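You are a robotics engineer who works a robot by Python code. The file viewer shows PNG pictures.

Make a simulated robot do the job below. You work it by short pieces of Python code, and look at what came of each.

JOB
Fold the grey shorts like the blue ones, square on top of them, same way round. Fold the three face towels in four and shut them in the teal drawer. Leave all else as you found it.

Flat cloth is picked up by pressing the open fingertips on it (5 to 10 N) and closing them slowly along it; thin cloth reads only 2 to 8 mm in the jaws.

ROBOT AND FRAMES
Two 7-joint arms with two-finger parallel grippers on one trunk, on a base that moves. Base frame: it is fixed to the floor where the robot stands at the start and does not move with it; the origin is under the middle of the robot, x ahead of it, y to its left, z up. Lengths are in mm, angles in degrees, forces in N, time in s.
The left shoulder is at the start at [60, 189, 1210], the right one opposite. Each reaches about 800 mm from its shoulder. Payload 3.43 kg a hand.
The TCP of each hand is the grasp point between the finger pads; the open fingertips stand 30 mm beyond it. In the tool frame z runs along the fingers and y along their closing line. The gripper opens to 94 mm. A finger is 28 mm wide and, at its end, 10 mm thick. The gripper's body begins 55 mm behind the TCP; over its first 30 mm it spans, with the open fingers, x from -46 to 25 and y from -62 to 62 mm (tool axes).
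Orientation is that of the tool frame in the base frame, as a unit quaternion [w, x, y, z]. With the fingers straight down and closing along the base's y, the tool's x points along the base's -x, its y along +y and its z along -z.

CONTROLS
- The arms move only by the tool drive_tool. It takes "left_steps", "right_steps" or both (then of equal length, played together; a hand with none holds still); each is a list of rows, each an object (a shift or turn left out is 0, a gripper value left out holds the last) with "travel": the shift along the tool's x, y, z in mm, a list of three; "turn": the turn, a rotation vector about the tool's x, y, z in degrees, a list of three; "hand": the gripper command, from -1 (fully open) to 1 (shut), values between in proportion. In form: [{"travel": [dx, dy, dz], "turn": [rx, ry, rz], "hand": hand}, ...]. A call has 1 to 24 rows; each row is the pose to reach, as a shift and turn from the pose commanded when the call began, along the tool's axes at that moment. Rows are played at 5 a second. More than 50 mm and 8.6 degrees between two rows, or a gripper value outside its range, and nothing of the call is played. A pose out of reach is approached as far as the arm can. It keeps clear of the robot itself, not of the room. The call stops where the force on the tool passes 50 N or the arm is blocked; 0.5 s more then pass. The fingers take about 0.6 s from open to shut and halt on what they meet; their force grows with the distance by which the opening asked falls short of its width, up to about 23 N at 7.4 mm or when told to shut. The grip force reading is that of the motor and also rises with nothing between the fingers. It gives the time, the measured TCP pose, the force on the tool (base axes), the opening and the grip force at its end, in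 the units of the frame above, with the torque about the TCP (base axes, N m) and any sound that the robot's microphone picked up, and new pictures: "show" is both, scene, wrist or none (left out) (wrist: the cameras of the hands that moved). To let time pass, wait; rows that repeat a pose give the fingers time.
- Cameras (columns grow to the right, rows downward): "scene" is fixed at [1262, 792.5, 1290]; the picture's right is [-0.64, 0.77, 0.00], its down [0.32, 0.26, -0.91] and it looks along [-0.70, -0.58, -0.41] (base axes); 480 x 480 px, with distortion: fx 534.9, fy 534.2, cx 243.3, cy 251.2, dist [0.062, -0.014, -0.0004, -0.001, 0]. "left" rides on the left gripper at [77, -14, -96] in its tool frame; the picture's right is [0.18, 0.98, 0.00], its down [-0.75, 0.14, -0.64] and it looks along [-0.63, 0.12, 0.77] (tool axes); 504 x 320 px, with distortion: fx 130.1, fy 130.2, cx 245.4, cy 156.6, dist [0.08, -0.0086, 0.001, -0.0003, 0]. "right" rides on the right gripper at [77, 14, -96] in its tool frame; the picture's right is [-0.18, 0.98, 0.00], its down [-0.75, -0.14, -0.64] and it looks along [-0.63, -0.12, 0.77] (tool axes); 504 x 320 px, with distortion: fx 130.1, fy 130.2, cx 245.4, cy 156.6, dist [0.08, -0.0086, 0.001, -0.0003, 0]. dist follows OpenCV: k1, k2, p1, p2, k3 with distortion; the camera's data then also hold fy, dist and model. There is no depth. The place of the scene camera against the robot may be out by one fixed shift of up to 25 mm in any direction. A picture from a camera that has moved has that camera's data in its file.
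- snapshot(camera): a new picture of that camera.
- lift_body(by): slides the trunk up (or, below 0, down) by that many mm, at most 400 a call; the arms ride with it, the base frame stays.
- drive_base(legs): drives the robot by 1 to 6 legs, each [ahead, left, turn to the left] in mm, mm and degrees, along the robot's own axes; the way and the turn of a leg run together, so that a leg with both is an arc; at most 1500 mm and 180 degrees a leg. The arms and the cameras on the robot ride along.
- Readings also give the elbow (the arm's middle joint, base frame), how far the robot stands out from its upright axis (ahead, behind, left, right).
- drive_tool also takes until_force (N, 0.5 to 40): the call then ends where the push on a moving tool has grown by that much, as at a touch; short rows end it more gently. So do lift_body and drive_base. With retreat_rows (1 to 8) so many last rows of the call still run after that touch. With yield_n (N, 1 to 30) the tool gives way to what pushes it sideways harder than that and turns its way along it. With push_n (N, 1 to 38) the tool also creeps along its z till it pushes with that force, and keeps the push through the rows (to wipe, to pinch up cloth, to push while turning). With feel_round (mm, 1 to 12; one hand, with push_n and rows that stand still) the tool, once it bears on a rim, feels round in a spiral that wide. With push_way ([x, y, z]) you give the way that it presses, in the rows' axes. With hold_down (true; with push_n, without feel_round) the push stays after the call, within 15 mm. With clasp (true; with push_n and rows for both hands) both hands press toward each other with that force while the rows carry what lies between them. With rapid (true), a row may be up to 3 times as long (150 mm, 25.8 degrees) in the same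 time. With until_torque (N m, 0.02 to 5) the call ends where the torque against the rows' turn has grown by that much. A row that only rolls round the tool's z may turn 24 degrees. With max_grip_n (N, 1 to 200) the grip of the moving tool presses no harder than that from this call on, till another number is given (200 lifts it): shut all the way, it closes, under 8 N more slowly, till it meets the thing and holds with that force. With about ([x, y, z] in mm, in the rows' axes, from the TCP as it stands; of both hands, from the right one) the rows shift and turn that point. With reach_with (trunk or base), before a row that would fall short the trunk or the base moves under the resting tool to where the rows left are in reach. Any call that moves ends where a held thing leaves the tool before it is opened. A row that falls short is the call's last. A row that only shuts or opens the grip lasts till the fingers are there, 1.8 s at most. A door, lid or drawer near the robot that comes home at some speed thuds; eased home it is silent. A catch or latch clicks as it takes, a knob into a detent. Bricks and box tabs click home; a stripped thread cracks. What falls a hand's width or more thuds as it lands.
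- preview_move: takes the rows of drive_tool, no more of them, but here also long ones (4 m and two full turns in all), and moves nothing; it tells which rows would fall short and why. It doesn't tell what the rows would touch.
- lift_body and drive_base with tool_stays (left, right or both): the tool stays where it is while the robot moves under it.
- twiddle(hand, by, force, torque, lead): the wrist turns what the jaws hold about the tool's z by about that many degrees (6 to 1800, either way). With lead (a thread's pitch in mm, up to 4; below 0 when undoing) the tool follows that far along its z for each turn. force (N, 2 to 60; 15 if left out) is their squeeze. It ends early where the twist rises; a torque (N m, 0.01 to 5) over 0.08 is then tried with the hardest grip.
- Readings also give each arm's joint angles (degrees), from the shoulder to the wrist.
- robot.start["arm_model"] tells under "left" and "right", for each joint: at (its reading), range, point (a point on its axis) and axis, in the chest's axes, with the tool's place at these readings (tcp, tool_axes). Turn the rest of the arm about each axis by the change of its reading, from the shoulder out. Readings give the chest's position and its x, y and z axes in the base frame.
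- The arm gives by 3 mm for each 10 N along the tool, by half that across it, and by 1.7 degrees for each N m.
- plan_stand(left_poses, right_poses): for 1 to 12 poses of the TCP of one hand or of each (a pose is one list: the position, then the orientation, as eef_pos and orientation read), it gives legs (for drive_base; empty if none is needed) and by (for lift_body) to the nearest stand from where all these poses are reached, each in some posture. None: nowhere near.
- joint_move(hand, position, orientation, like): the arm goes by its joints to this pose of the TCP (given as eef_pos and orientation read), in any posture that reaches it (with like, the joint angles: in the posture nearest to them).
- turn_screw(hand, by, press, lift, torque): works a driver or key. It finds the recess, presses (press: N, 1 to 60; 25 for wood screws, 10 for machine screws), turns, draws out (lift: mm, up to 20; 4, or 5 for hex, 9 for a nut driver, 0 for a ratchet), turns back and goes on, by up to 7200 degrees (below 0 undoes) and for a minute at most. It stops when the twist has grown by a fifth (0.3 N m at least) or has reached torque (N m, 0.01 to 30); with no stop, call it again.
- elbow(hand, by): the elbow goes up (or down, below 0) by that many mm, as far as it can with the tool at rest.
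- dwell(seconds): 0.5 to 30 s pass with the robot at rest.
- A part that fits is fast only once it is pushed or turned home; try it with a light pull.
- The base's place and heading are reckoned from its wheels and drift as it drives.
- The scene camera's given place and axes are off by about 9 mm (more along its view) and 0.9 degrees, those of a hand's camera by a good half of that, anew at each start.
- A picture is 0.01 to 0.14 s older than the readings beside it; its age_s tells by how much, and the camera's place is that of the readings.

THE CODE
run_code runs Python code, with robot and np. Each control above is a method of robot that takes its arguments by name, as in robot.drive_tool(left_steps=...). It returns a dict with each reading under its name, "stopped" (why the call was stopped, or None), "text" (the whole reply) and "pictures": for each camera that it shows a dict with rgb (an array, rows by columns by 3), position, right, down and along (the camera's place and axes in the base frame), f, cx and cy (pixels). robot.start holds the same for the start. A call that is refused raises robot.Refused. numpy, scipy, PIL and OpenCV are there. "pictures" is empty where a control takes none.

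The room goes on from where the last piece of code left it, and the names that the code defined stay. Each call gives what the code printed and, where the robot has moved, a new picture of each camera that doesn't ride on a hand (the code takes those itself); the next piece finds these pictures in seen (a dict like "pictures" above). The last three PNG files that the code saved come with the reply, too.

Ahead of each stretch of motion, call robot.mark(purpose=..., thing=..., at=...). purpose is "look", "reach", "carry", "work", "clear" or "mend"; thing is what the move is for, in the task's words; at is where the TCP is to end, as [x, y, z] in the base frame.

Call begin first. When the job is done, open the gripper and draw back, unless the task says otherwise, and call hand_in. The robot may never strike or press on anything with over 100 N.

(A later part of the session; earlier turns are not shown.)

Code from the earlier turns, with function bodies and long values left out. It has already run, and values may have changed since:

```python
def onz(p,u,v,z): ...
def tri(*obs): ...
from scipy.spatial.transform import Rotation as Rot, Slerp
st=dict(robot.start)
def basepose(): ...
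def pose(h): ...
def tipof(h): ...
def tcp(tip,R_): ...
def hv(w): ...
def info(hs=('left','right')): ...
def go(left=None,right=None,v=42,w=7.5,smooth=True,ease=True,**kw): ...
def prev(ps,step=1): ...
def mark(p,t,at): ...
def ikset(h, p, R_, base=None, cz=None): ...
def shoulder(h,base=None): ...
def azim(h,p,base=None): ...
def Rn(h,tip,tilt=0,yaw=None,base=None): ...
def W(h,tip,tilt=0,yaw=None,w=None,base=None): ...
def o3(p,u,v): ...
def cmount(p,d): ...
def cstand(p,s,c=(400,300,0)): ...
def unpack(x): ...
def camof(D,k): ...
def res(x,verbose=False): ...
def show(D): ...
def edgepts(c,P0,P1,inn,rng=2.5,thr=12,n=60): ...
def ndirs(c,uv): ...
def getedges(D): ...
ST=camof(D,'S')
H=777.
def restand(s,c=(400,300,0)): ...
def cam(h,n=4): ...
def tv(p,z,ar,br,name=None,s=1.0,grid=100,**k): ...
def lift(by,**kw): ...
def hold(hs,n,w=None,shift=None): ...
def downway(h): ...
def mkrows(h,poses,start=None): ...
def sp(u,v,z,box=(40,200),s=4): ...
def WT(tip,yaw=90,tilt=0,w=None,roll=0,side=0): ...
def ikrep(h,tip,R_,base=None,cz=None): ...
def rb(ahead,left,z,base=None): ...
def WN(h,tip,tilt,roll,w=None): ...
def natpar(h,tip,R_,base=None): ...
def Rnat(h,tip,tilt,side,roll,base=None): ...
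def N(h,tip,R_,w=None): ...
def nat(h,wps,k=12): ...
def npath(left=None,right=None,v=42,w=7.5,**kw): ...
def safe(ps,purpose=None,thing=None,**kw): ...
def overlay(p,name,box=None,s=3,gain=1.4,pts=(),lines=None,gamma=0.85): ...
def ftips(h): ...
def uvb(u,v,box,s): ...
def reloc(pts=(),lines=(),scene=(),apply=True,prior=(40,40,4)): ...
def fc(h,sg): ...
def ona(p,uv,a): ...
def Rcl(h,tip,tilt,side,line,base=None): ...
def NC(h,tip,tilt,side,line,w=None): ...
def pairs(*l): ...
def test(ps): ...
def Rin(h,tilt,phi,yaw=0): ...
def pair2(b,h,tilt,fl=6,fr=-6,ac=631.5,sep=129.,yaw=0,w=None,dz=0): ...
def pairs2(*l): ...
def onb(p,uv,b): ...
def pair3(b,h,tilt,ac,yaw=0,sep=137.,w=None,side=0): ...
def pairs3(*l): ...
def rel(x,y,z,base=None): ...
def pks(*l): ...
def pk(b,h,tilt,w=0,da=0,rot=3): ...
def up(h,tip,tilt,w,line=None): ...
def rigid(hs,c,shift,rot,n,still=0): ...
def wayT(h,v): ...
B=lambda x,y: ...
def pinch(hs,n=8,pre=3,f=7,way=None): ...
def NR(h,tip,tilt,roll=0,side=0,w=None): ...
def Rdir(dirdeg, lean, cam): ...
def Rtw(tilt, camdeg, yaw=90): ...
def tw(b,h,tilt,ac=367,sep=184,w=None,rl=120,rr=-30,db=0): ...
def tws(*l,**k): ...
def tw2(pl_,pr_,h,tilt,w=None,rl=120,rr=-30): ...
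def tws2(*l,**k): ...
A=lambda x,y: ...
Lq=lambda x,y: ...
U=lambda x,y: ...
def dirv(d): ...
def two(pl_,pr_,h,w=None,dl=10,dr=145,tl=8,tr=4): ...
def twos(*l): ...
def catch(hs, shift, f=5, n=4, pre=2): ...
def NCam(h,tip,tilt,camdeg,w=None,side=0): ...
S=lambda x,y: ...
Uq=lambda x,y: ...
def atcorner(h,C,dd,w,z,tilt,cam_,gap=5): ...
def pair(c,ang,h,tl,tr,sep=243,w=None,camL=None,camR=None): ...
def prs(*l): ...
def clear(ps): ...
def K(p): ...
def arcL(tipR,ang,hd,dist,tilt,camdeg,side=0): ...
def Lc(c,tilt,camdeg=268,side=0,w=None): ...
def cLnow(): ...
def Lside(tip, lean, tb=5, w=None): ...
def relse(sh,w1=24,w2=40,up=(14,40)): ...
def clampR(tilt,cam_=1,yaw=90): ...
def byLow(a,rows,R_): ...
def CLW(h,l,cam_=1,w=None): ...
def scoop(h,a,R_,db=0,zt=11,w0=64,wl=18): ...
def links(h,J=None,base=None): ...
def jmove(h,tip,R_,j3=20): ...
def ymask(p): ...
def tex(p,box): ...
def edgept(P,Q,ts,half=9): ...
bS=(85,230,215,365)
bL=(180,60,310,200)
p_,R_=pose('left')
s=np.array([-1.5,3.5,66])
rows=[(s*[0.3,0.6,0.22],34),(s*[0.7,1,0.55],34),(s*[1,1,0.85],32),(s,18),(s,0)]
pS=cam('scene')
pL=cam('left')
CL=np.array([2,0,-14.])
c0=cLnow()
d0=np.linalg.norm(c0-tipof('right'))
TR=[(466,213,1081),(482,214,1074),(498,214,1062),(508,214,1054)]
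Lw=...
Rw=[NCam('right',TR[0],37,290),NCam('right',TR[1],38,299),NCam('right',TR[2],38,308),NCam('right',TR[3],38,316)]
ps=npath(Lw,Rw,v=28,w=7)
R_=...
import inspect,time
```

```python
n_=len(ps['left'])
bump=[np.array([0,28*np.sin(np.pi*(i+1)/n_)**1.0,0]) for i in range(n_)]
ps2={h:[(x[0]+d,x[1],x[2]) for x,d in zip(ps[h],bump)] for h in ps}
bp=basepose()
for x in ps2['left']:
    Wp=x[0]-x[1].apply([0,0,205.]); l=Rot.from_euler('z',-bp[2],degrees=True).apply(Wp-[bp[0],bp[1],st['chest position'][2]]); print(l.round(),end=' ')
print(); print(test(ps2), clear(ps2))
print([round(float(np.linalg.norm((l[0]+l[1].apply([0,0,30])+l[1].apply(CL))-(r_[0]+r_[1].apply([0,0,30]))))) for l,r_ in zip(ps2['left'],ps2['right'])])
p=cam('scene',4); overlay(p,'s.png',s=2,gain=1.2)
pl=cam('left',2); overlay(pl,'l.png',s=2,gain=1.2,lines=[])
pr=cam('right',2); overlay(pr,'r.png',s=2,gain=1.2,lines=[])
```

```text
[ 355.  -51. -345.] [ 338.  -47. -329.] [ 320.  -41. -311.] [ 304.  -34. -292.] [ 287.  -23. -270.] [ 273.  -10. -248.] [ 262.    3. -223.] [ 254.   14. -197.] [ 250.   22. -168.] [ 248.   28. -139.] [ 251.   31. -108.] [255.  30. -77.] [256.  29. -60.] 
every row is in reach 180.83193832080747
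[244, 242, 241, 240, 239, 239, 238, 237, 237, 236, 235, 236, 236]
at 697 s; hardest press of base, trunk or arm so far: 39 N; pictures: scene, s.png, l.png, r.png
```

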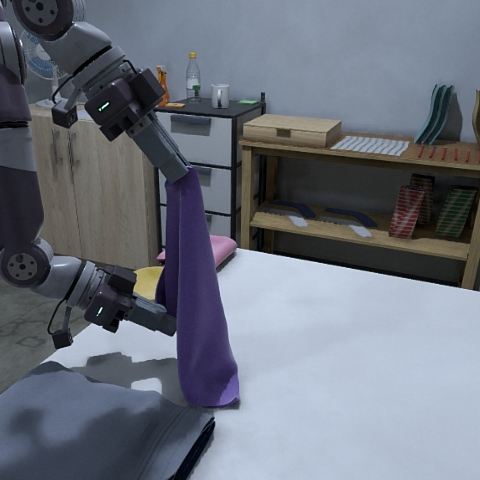

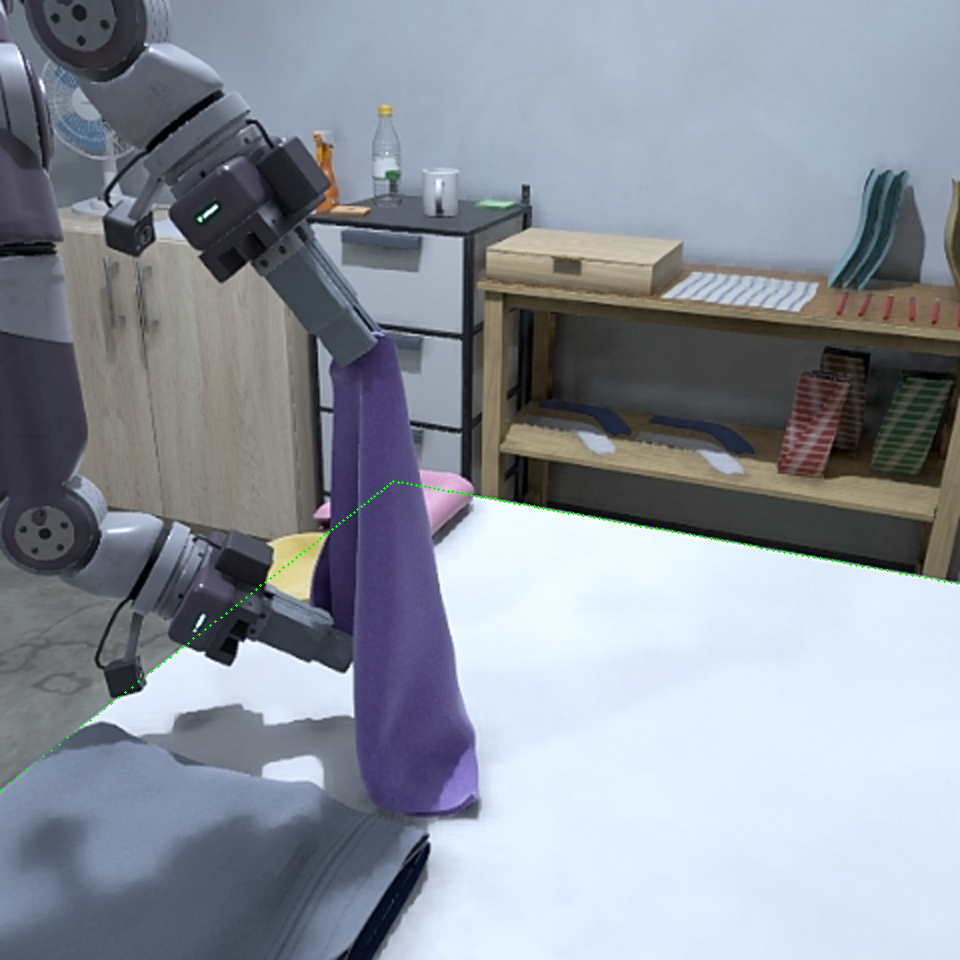

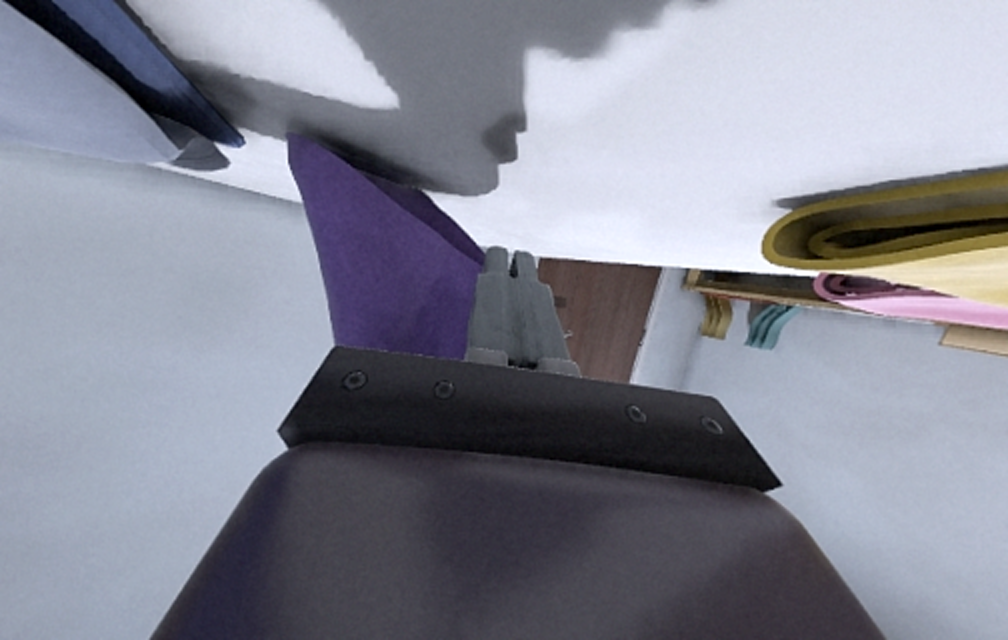

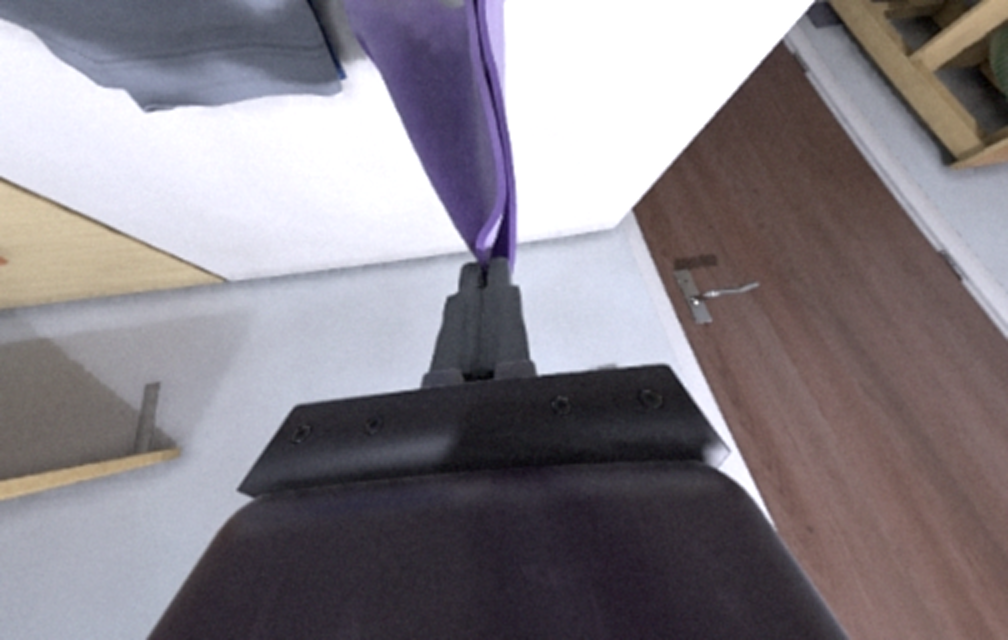

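```python
r=safe(ps2,'work','purple face towel')
p=cam('scene',4); overlay(p,'s.png',s=2,gain=1.2)
pl=cam('left',2); overlay(pl,'l.png',s=2,gain=1.2,lines=[])
pr=cam('right',2); overlay(pr,'r.png',s=2,gain=1.2,lines=[])
print(cLnow())
```

```text
rows 13 t 700.9 stopped None ["left joints allow a turn about the tool's z of: [210.0, -130.0]", "right joints allow a turn about the tool's z of: [210.0, -130.0]", 'hardest press of base, trunk or arm so far: 39 N', 'stops so far: 1'] chest z 1304.3
left tip [ 512.9  -15.6 1037.6] z [ 0.31  0.36 -0.88] F [ 0.1 -0.   0.3] w 2.7 g 22.9 J [-39, 20, 37, 120, 0, -26, 42]
right tip [ 507.9  213.1 1054.2] z [-0.17  0.59 -0.79] F [-1.4 -1.   0. ] w 3.7 g 23.0 J [-17, 32, 36, 86, 0, -12, -36]
[ 508.74260372  -22.60432975 1049.15041158]
at 702 s; hardest press of base, trunk or arm so far: 39 N; pictures: scene, s.png, l.png, r.png
```

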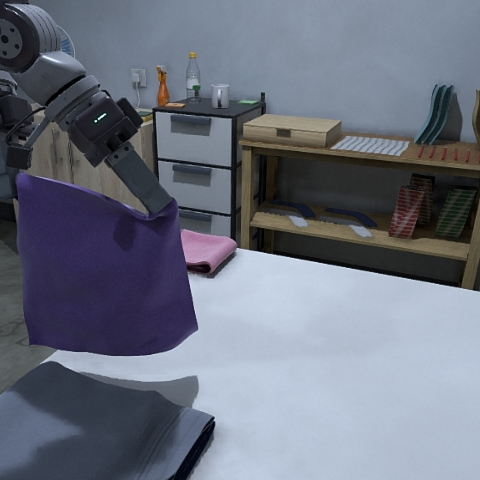

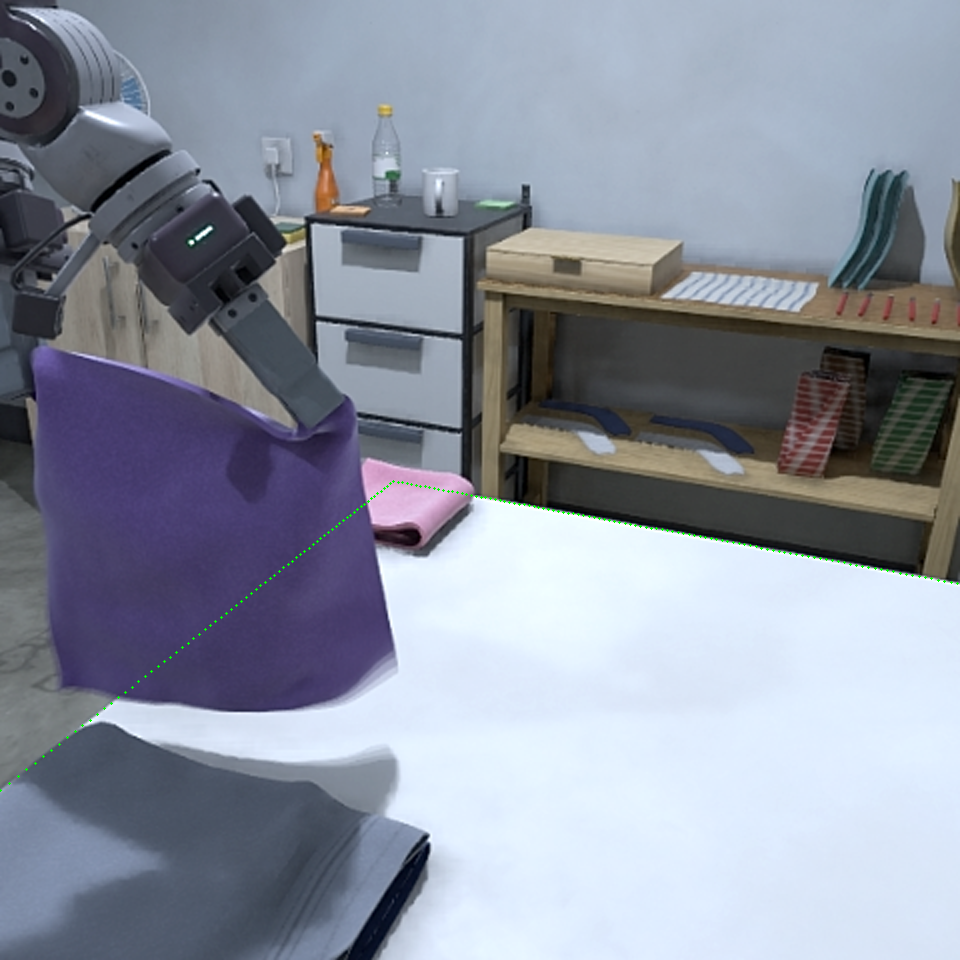

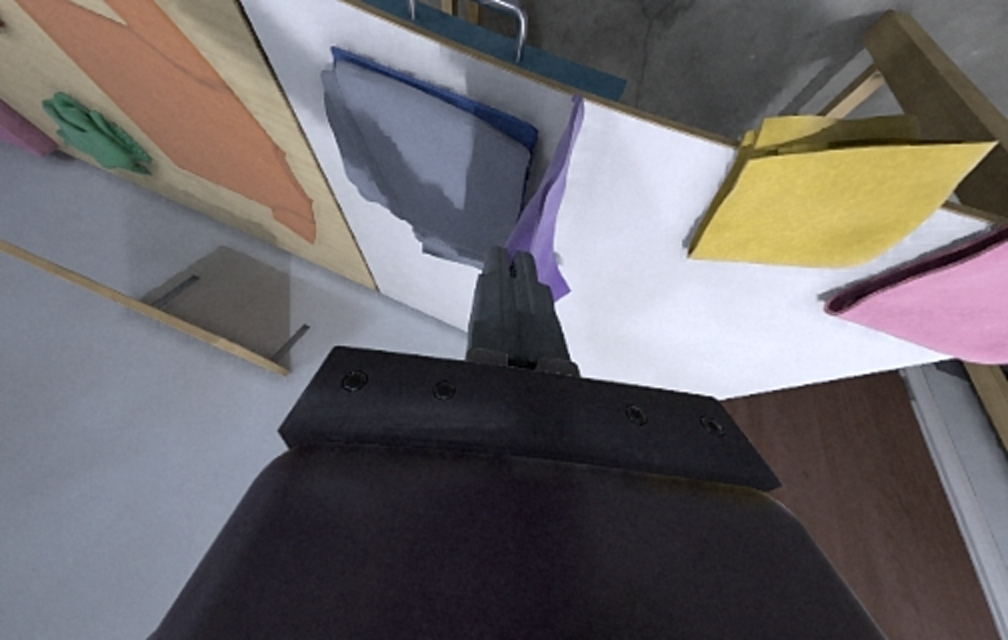

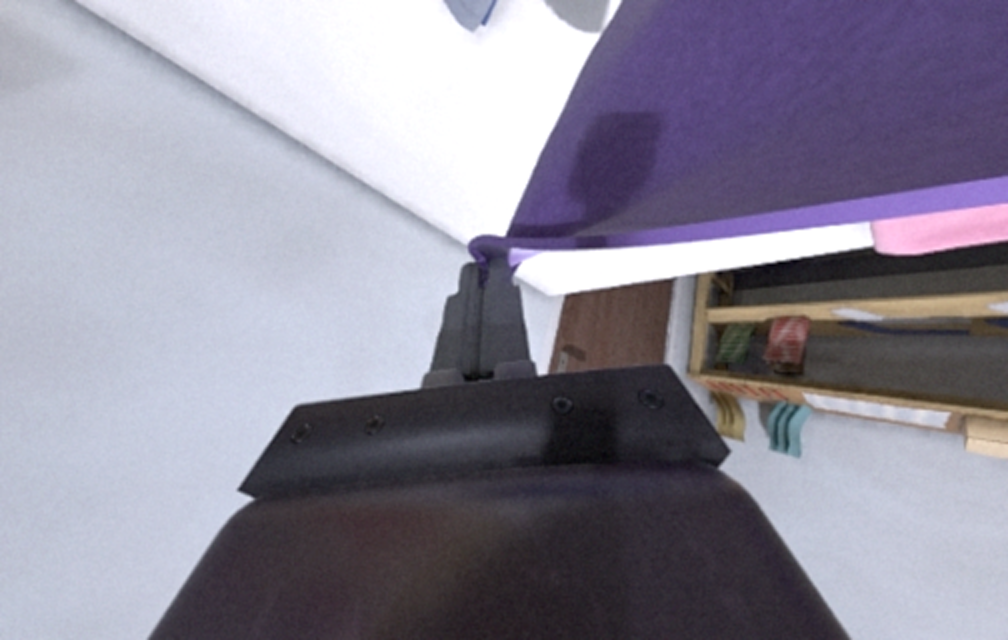

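```python
p=cam('scene',4); pl=cam('left',4); pr=cam('right',4)
overlay(p,'s.png',box=(0,140,240,400),s=4,gain=1.4,pts=ftips('right')+ftips('left'))
overlay(pl,'l.png',box=(220,20,340,180),s=6,gain=1.3,lines=[])
overlay(pr,'r.png',box=(190,80,330,170),s=7,gain=1.3,lines=[])
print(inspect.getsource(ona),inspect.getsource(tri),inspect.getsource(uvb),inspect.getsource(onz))
```

```text
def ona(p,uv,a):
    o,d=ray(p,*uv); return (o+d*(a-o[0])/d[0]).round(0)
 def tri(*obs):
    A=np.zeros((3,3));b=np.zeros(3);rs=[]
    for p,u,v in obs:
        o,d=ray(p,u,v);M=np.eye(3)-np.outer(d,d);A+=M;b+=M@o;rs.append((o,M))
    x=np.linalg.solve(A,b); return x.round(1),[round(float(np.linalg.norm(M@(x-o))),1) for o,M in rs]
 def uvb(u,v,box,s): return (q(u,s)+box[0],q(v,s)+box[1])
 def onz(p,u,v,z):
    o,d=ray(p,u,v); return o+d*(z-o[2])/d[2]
at 703 s; hardest press of base, trunk or arm so far: 39 N; pictures: s.png, l.png, r.png
```

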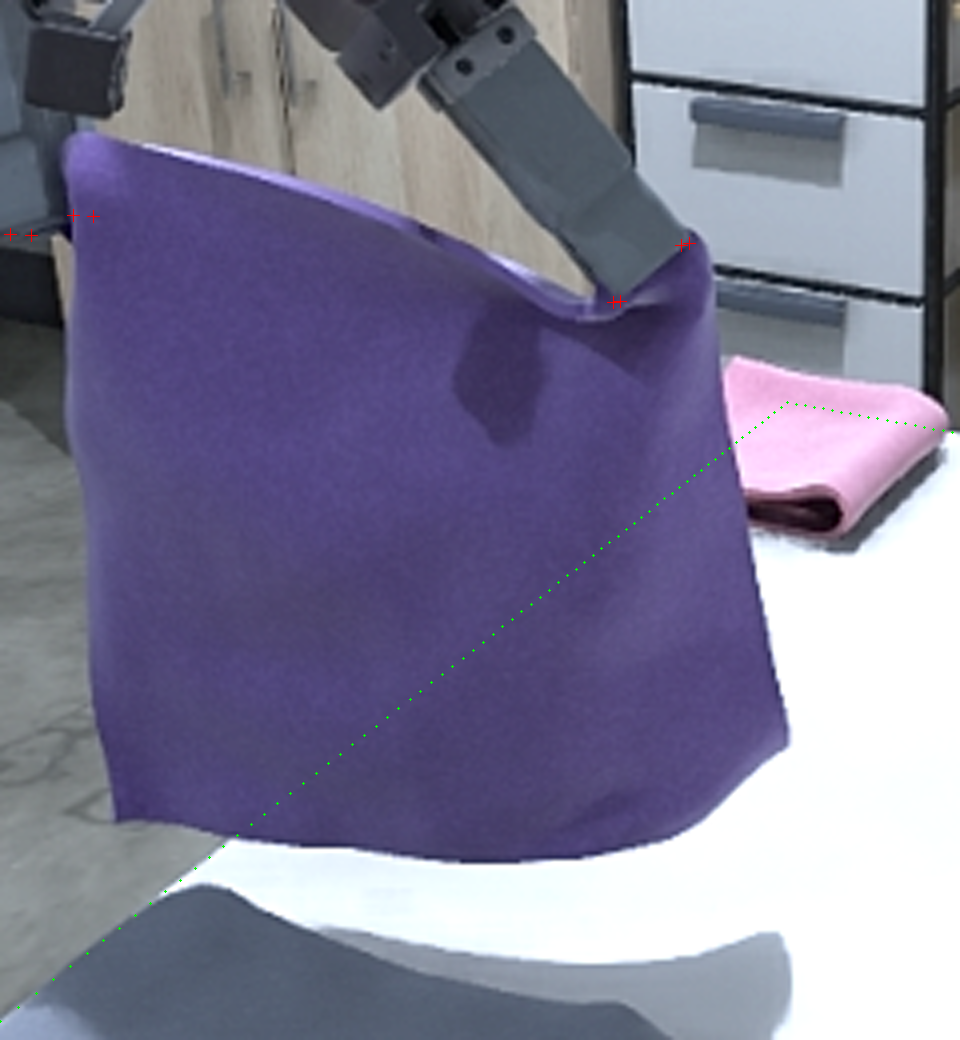

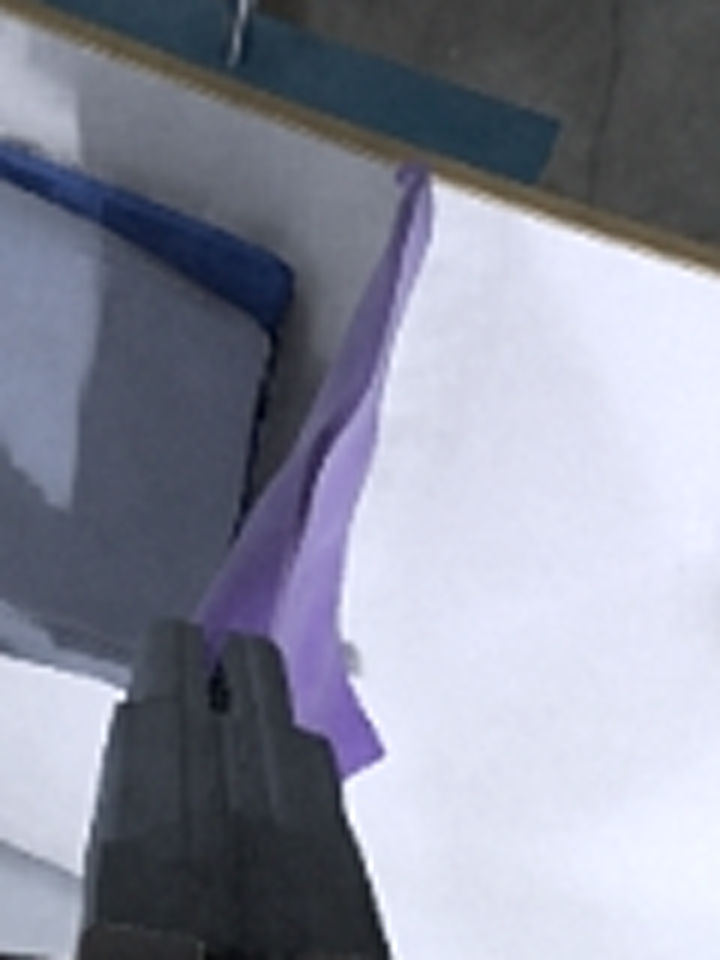

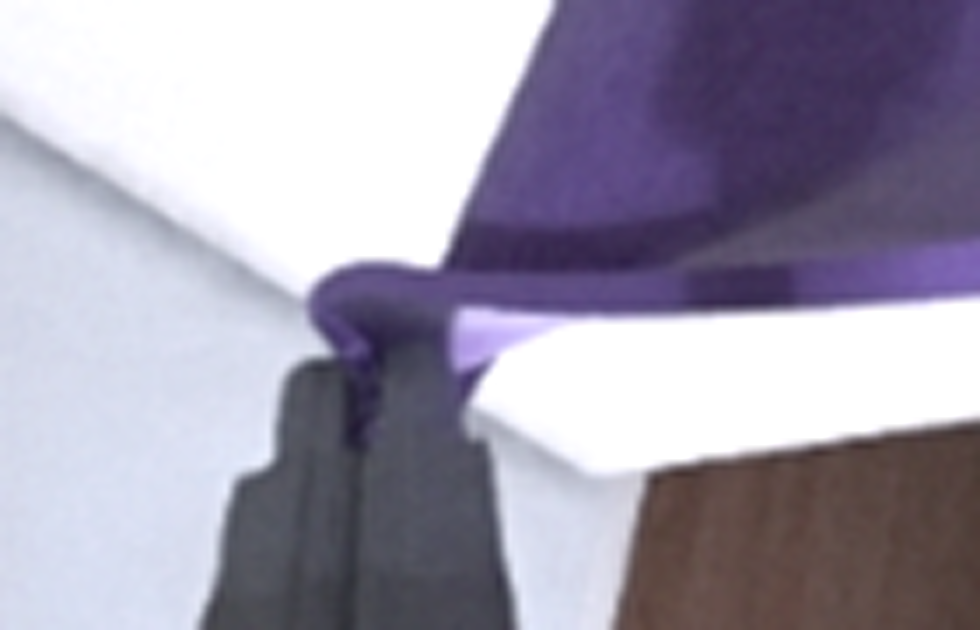

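```python
bs=(0,140,240,400); bl=(220,20,340,180)
print('near bottom',tri((p,)+uvb(117,820,bs,4),(pl,)+uvb(400,178,bl,6)))
print('far bottom',tri((p,)+uvb(790,742,bs,4),(pl,)+uvb(385,755,bl,6)))
for uv in [(85,132),(68,170),(300,185),(580,315),(700,232),(712,280),(330,848),(500,862),(680,835),(80,500)]: print(uv,ona(p,uvb(*uv,bs,4),510))
print(H)
```

```text
near bottom (array([531.2,  -9.6, 811. ]), [2.0, 2.0])
far bottom (array([428.7, 216.9, 841.2]), [0.4, 0.4])
(85, 132) [ 510.    3. 1072.]
(68, 170) [ 510.   -7. 1057.]
(300, 185) [ 510.   87. 1065.]
(580, 315) [ 510.  188. 1037.]
(700, 232) [ 510.  232. 1071.]
(712, 280) [ 510.  235. 1056.]
(330, 848) [510.  66. 804.]
(500, 862) [510. 141. 819.]
(680, 835) [510. 216. 851.]
(80, 500) [510. -27. 930.]
777.0
at 703 s; hardest press of base, trunk or arm so far: 39 N; pictures: none, as the robot has not moved
```

```python
wl=[((510,246),22),((488,218),19),((436,180),15)]
Lw=[Lc((a-3,b,H+h-4),t) for ((a,h),t),b in zip(wl,(-31,-33,-33))]
Rw=[NCam('right',(a+da,b,H+h),t,316) for ((a,h),_),t,b,da in zip(wl,(39,40,42),(211,210,210),(6,8,5))]
ps=npath(Lw,Rw,v=26)
print(len(ps['left']),test(ps),clear(ps))
bp=basepose()
def wrist(ps,h):
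    bp=basepose(); o=[]
    for x in ps[h]:
        Wp=x[0]-x[1].apply([0,0,205.]); o.append(Rot.from_euler('z',-bp[2],degrees=True).apply(Wp-[bp[0],bp[1],st['chest position'][2]]))
    return np.array(o).round()
print(wrist(ps,'left'))
print([round(float(np.linalg.norm((l[0]+l[1].apply([0,0,30])+l[1].apply(CL))-(r_[0]+r_[1].apply([0,0,30]))))) for l,r_ in zip(ps['left'],ps['right'])])
```

```text
7 every row is in reach 165.8831514138319
[[ 260.   22.  -66.]
 [ 267.   15.  -81.]
 [ 269.   22.  -96.]
 [ 271.   33. -110.]
 [ 274.   44. -122.]
 [ 276.   57. -133.]
 [ 276.   65. -137.]]
[239, 242, 243, 243, 243, 243, 243]
at 703 s; hardest press of base, trunk or arm so far: 39 N; pictures: scene
```

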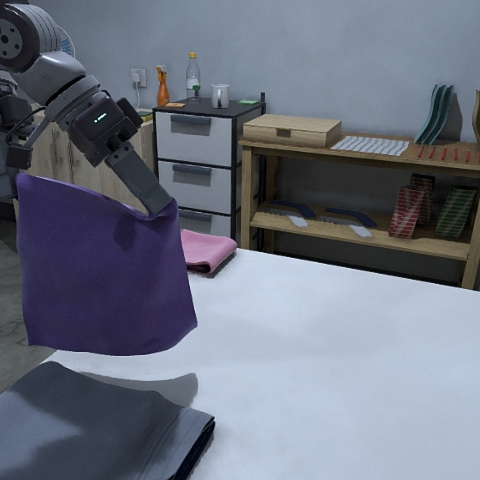

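```python
r=safe(ps,'work','purple face towel')
p=cam('scene',4); pl=cam('left',2); pr=cam('right',2)
overlay(p,'s.png',box=(0,180,260,440),s=4,gain=1.3)
overlay(pl,'l.png',s=2,gain=1.2,lines=[])
overlay(pr,'r.png',s=2,gain=1.2,lines=[])
```

```text
rows 7 t 705.1 stopped None ["left joints allow a turn about the tool's z of: [200.0, -140.0]", "right joints allow a turn about the tool's z of: [200.0, -140.0]", 'hardest press of base, trunk or arm so far: 39 N', 'stops so far: 1'] chest z 1304.3
left tip [434.1 -27.7 940.4] z [ 0.14  0.22 -0.96] F [0.1 0.8 0.3] w 2.7 g 23.4 J [-29, 34, 42, 112, -1, -23, 31]
right tip [441.3 211.5 956.7] z [-0.25  0.62 -0.74] F [-1.4 -1.4  0.4] w 3.7 g 23.1 J [-24, 50, 39, 73, 0, -24, -31]
at 705 s; hardest press of base, trunk or arm so far: 39 N; pictures: scene, s.png, l.png, r.png
```

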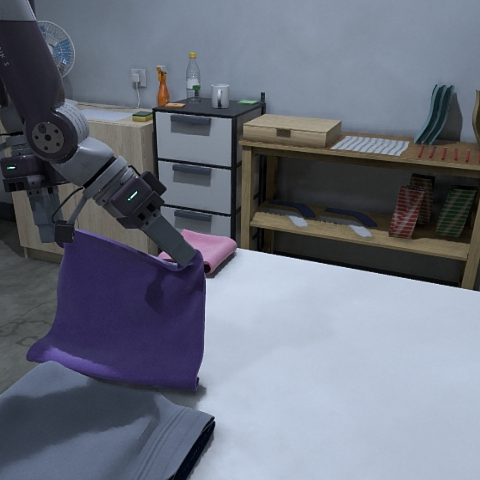

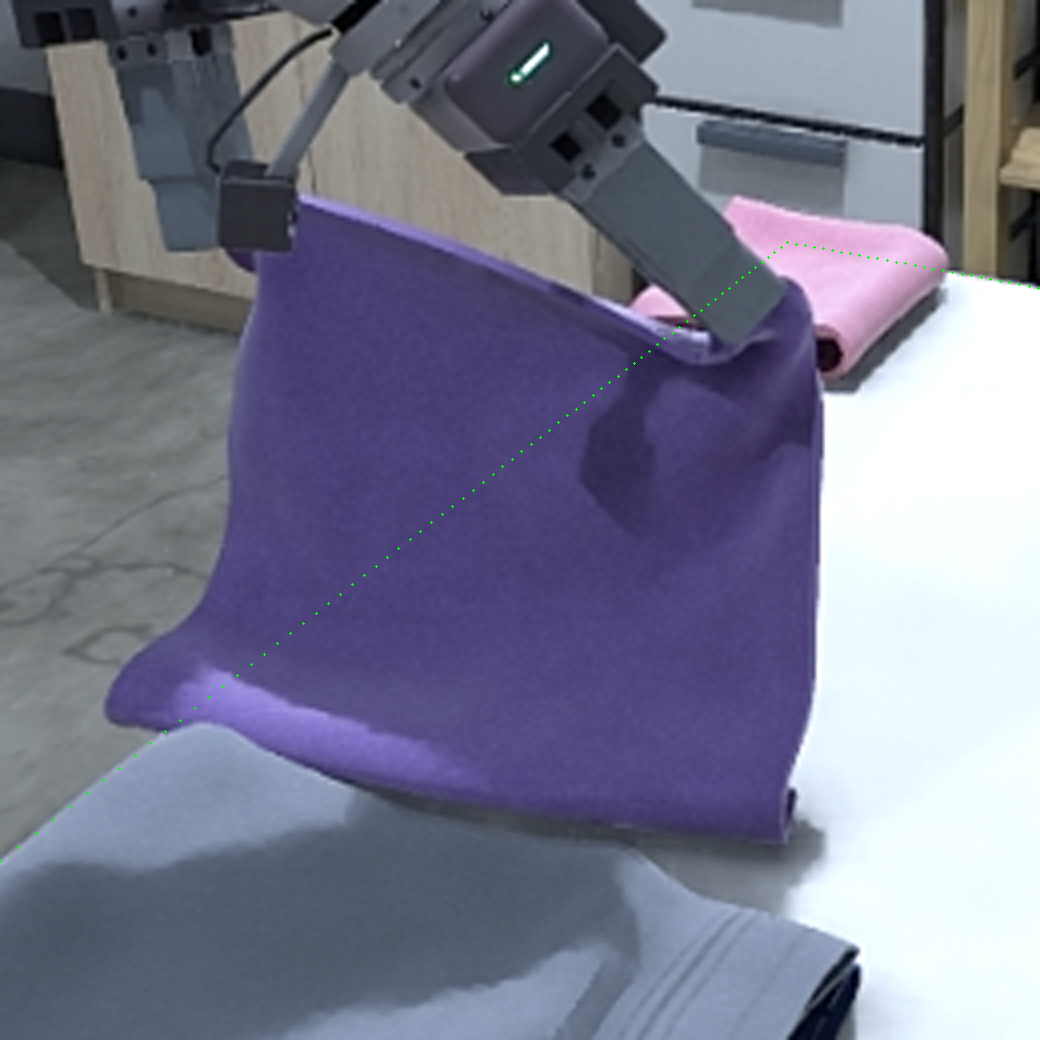

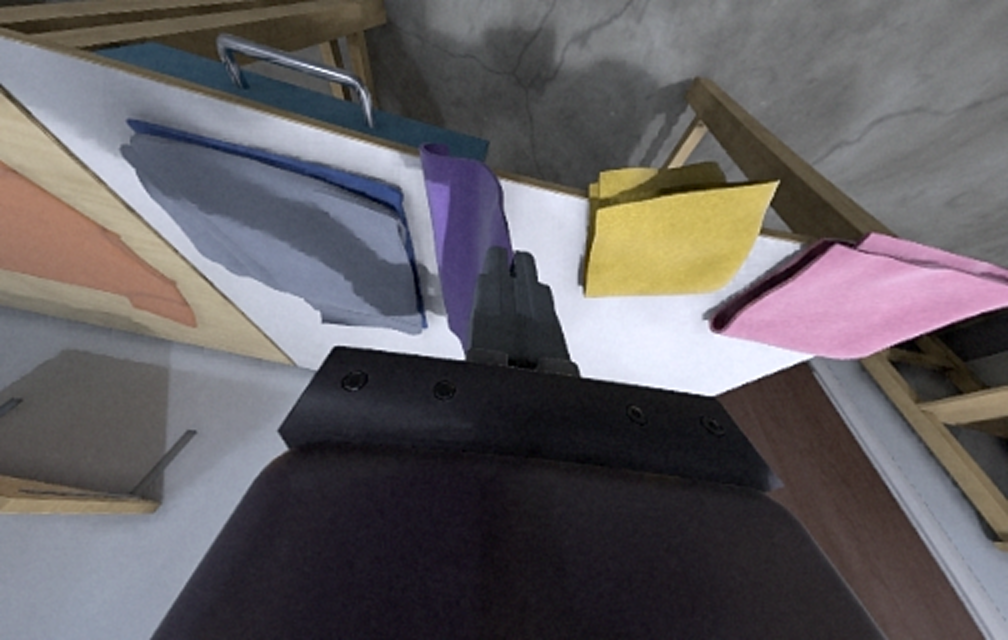

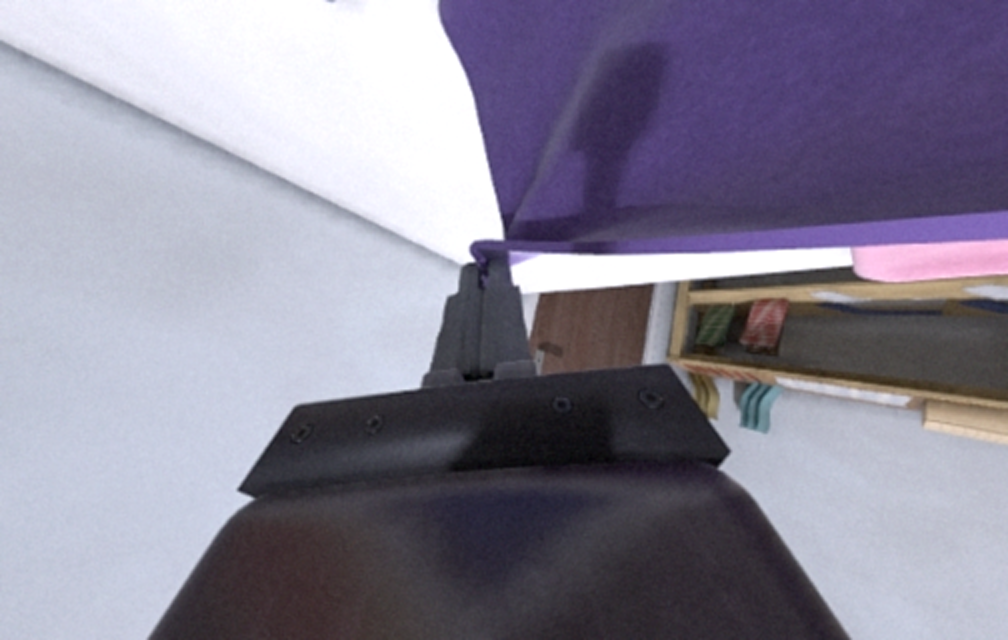

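```python
pl=cam('left',6)
overlay(pl,'l.png',box=(190,50,290,190),s=7,gain=1.6,lines=[])
p=cam('scene',6)
overlay(p,'s.png',box=(10,310,230,420),s=5,gain=1.7,lines=[])
tv(p,H+3,(330,620),(-80,300),'t.png',s=2.5,grid=50,gain=1.3)
```

```text
at 705 s; hardest press of base, trunk or arm so far: 39 N; pictures: l.png, s.png, t.png
```

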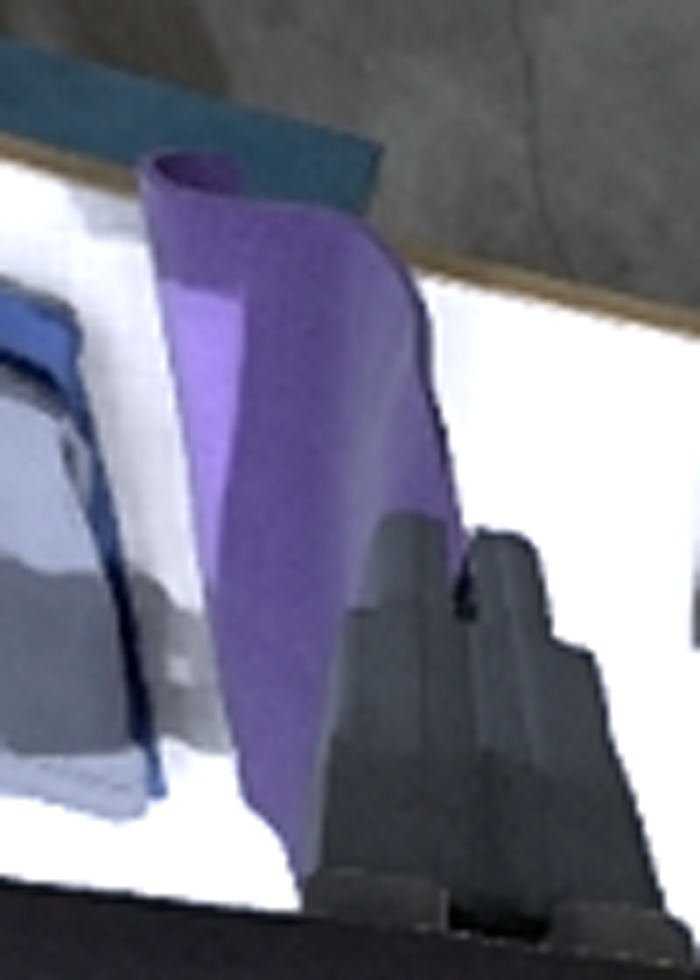

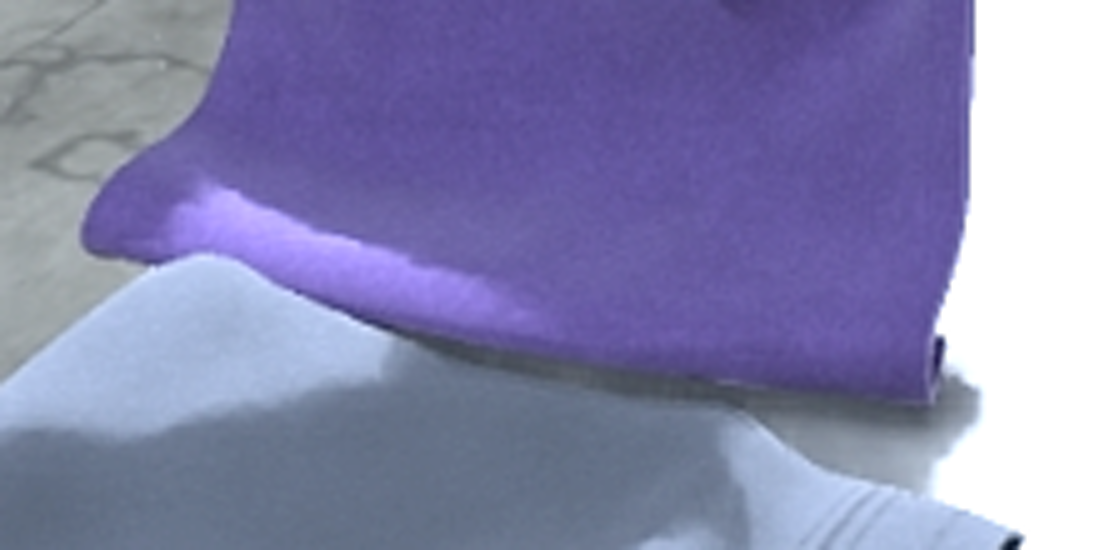

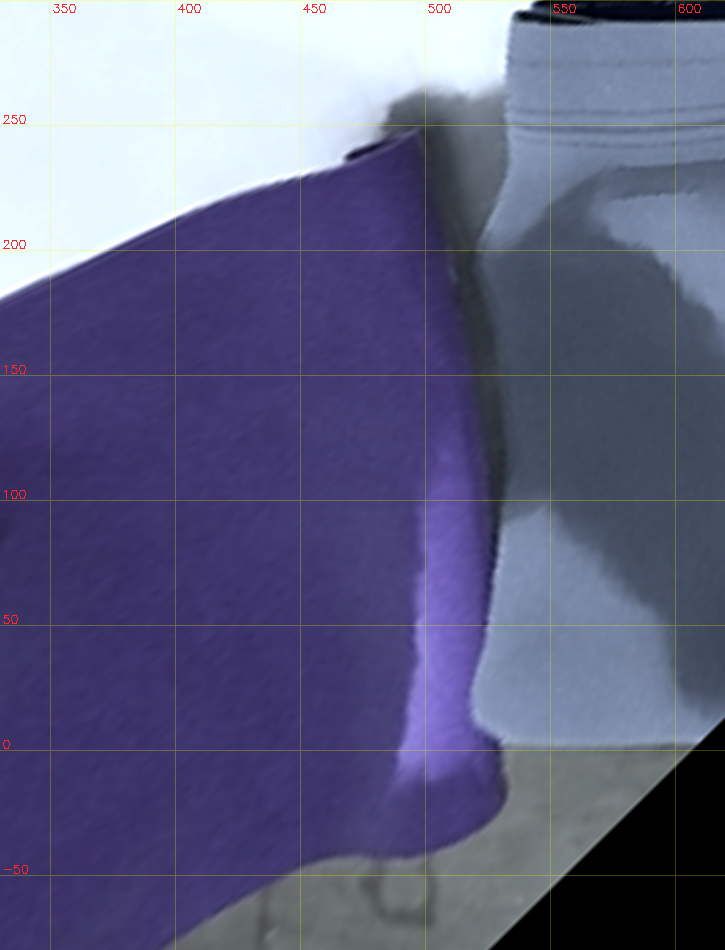

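```python
Lw=[Lc((432,-32,H+212),15),Lc((425,-32,H+224),14)]
Rw=[NCam('right',(436,211,H+208),41,316),NCam('right',(422,211,H+219),41,316)]
ps=npath(Lw,Rw,v=20)
r=safe(ps,'mend','purple face towel')
p=cam('scene',4); pl=cam('left',4)
overlay(p,'s.png',box=(0,180,260,440),s=4,gain=1.3)
overlay(pl,'l.png',box=(170,40,310,190),s=6,gain=1.5,lines=[])
tv(p,H+3,(330,620),(-80,300),'t.png',s=2.5,grid=50,gain=1.3)
```

```text
rows 4 t 706.5 stopped None ["left joints allow a turn about the tool's z of: [200.0, -140.0]", "right joints allow a turn about the tool's z of: [200.0, -140.0]", 'hardest press of base, trunk or arm so far: 39 N', 'stops so far: 1'] chest z 1304.3
left tip [426.8 -27.  987.9] z [ 0.11  0.21 -0.97] F [-0.   0.9  0.1] w 2.6 g 22.9 J [-28, 25, 38, 118, 2, -15, 26]
right tip [420.9 211.1 995.8] z [-0.27  0.6  -0.75] F [-1.3 -0.9  0. ] w 3.7 g 22.6 J [-26, 44, 37, 76, 1, -18, -28]
at 707 s; hardest press of base, trunk or arm so far: 39 N; pictures: scene, s.png, l.png, t.png
```

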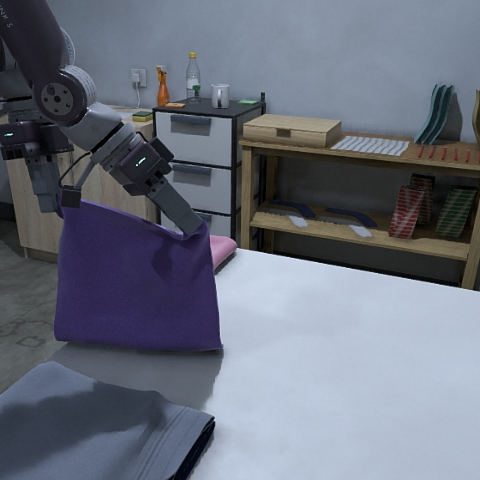

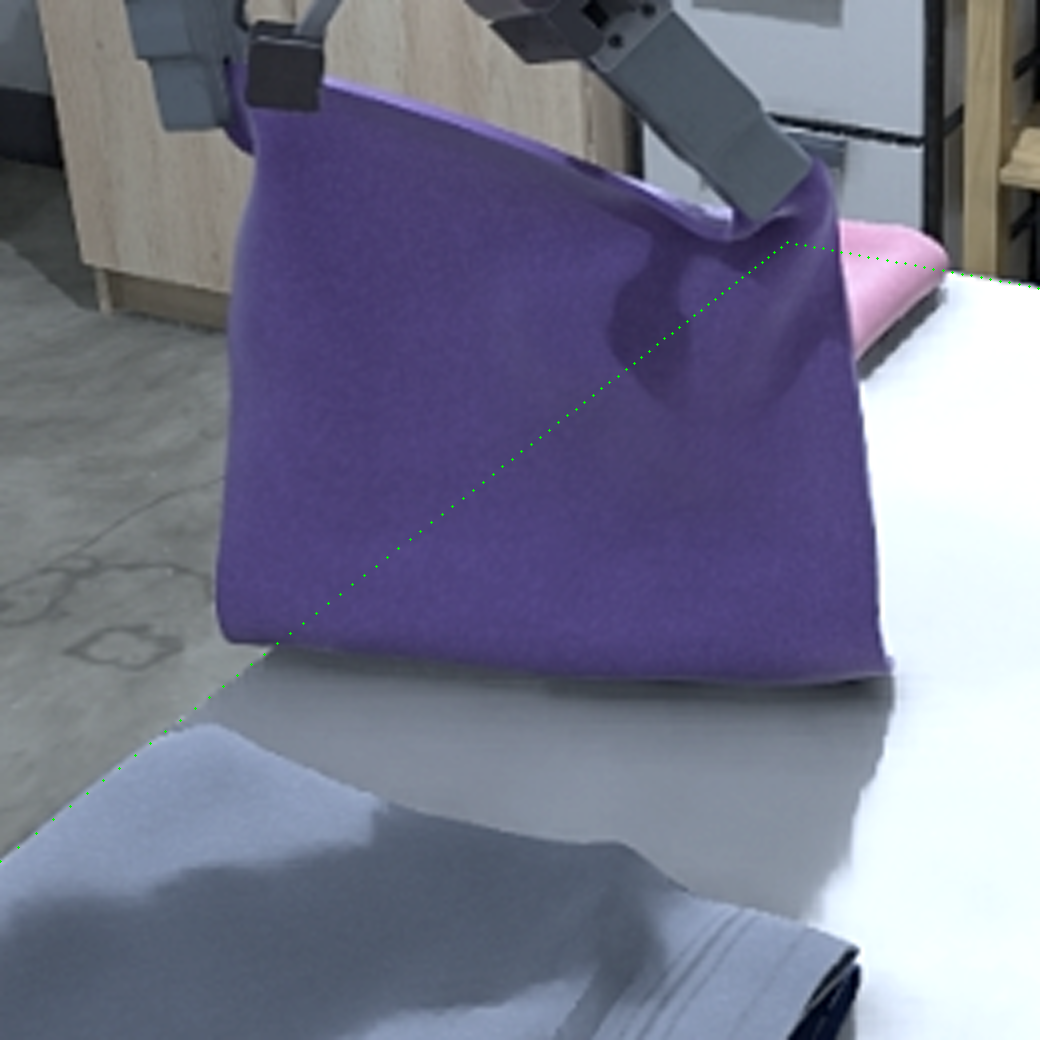

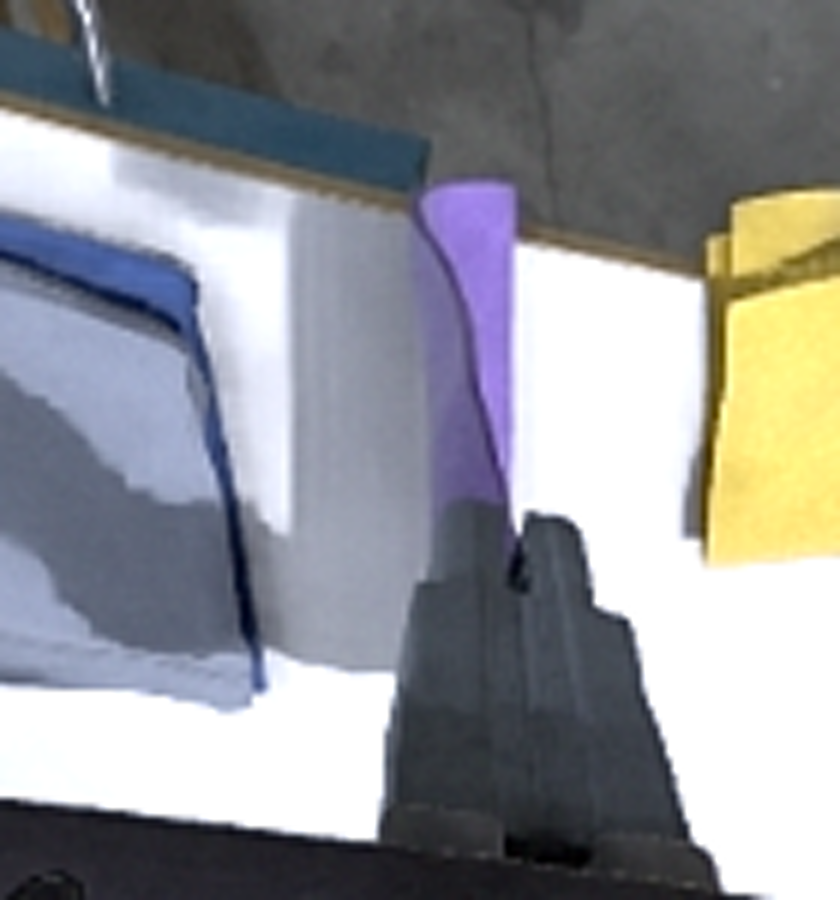

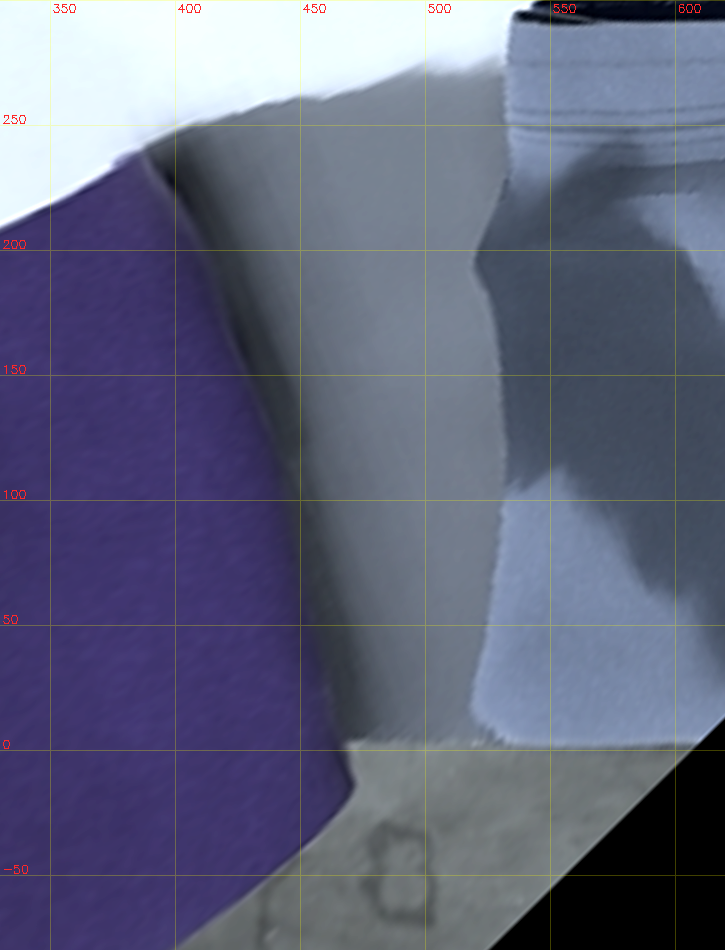

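```python
bl=(170,40,310,190)
for nm,uv,z in [('yel top near',(728,305),H+22),('yel top far',(707,562),H+25),('yel low',(707,240),H),('yel shadow',(685,535),H),('blue near',(195,275),H+12),('blue far',(262,690),H+12),('purple corner',(515,187),H),('purple edge',(510,480),H+2),('purple roll',(420,200),H+20),('table edge',(600,258),H),('table edge',(200,165),H)]:
    print(nm,onz(pl,*uvb(*uv,bl,6),z).round())
print(ST['position'])
tv(pl,H+5,(200,640),(-100,320),'t.png',s=2,grid=50,gain=1.2)
```

```text
yel top near [359.  -2. 799.]
yel top far [321. 107. 802.]
yel low [371. -12. 777.]
yel shadow [328. 114. 777.]
blue near [559.  36. 789.]
blue far [546. 300. 789.]
purple corner [442. -15. 777.]
purple edge [419. 102. 779.]
purple roll [472. -12. 797.]
table edge [406.   1. 777.]
table edge [557.   3. 777.]
[1047.50696012  533.24148442 1276.57701962]
at 707 s; hardest press of base, trunk or arm so far: 39 N; pictures: t.png
```

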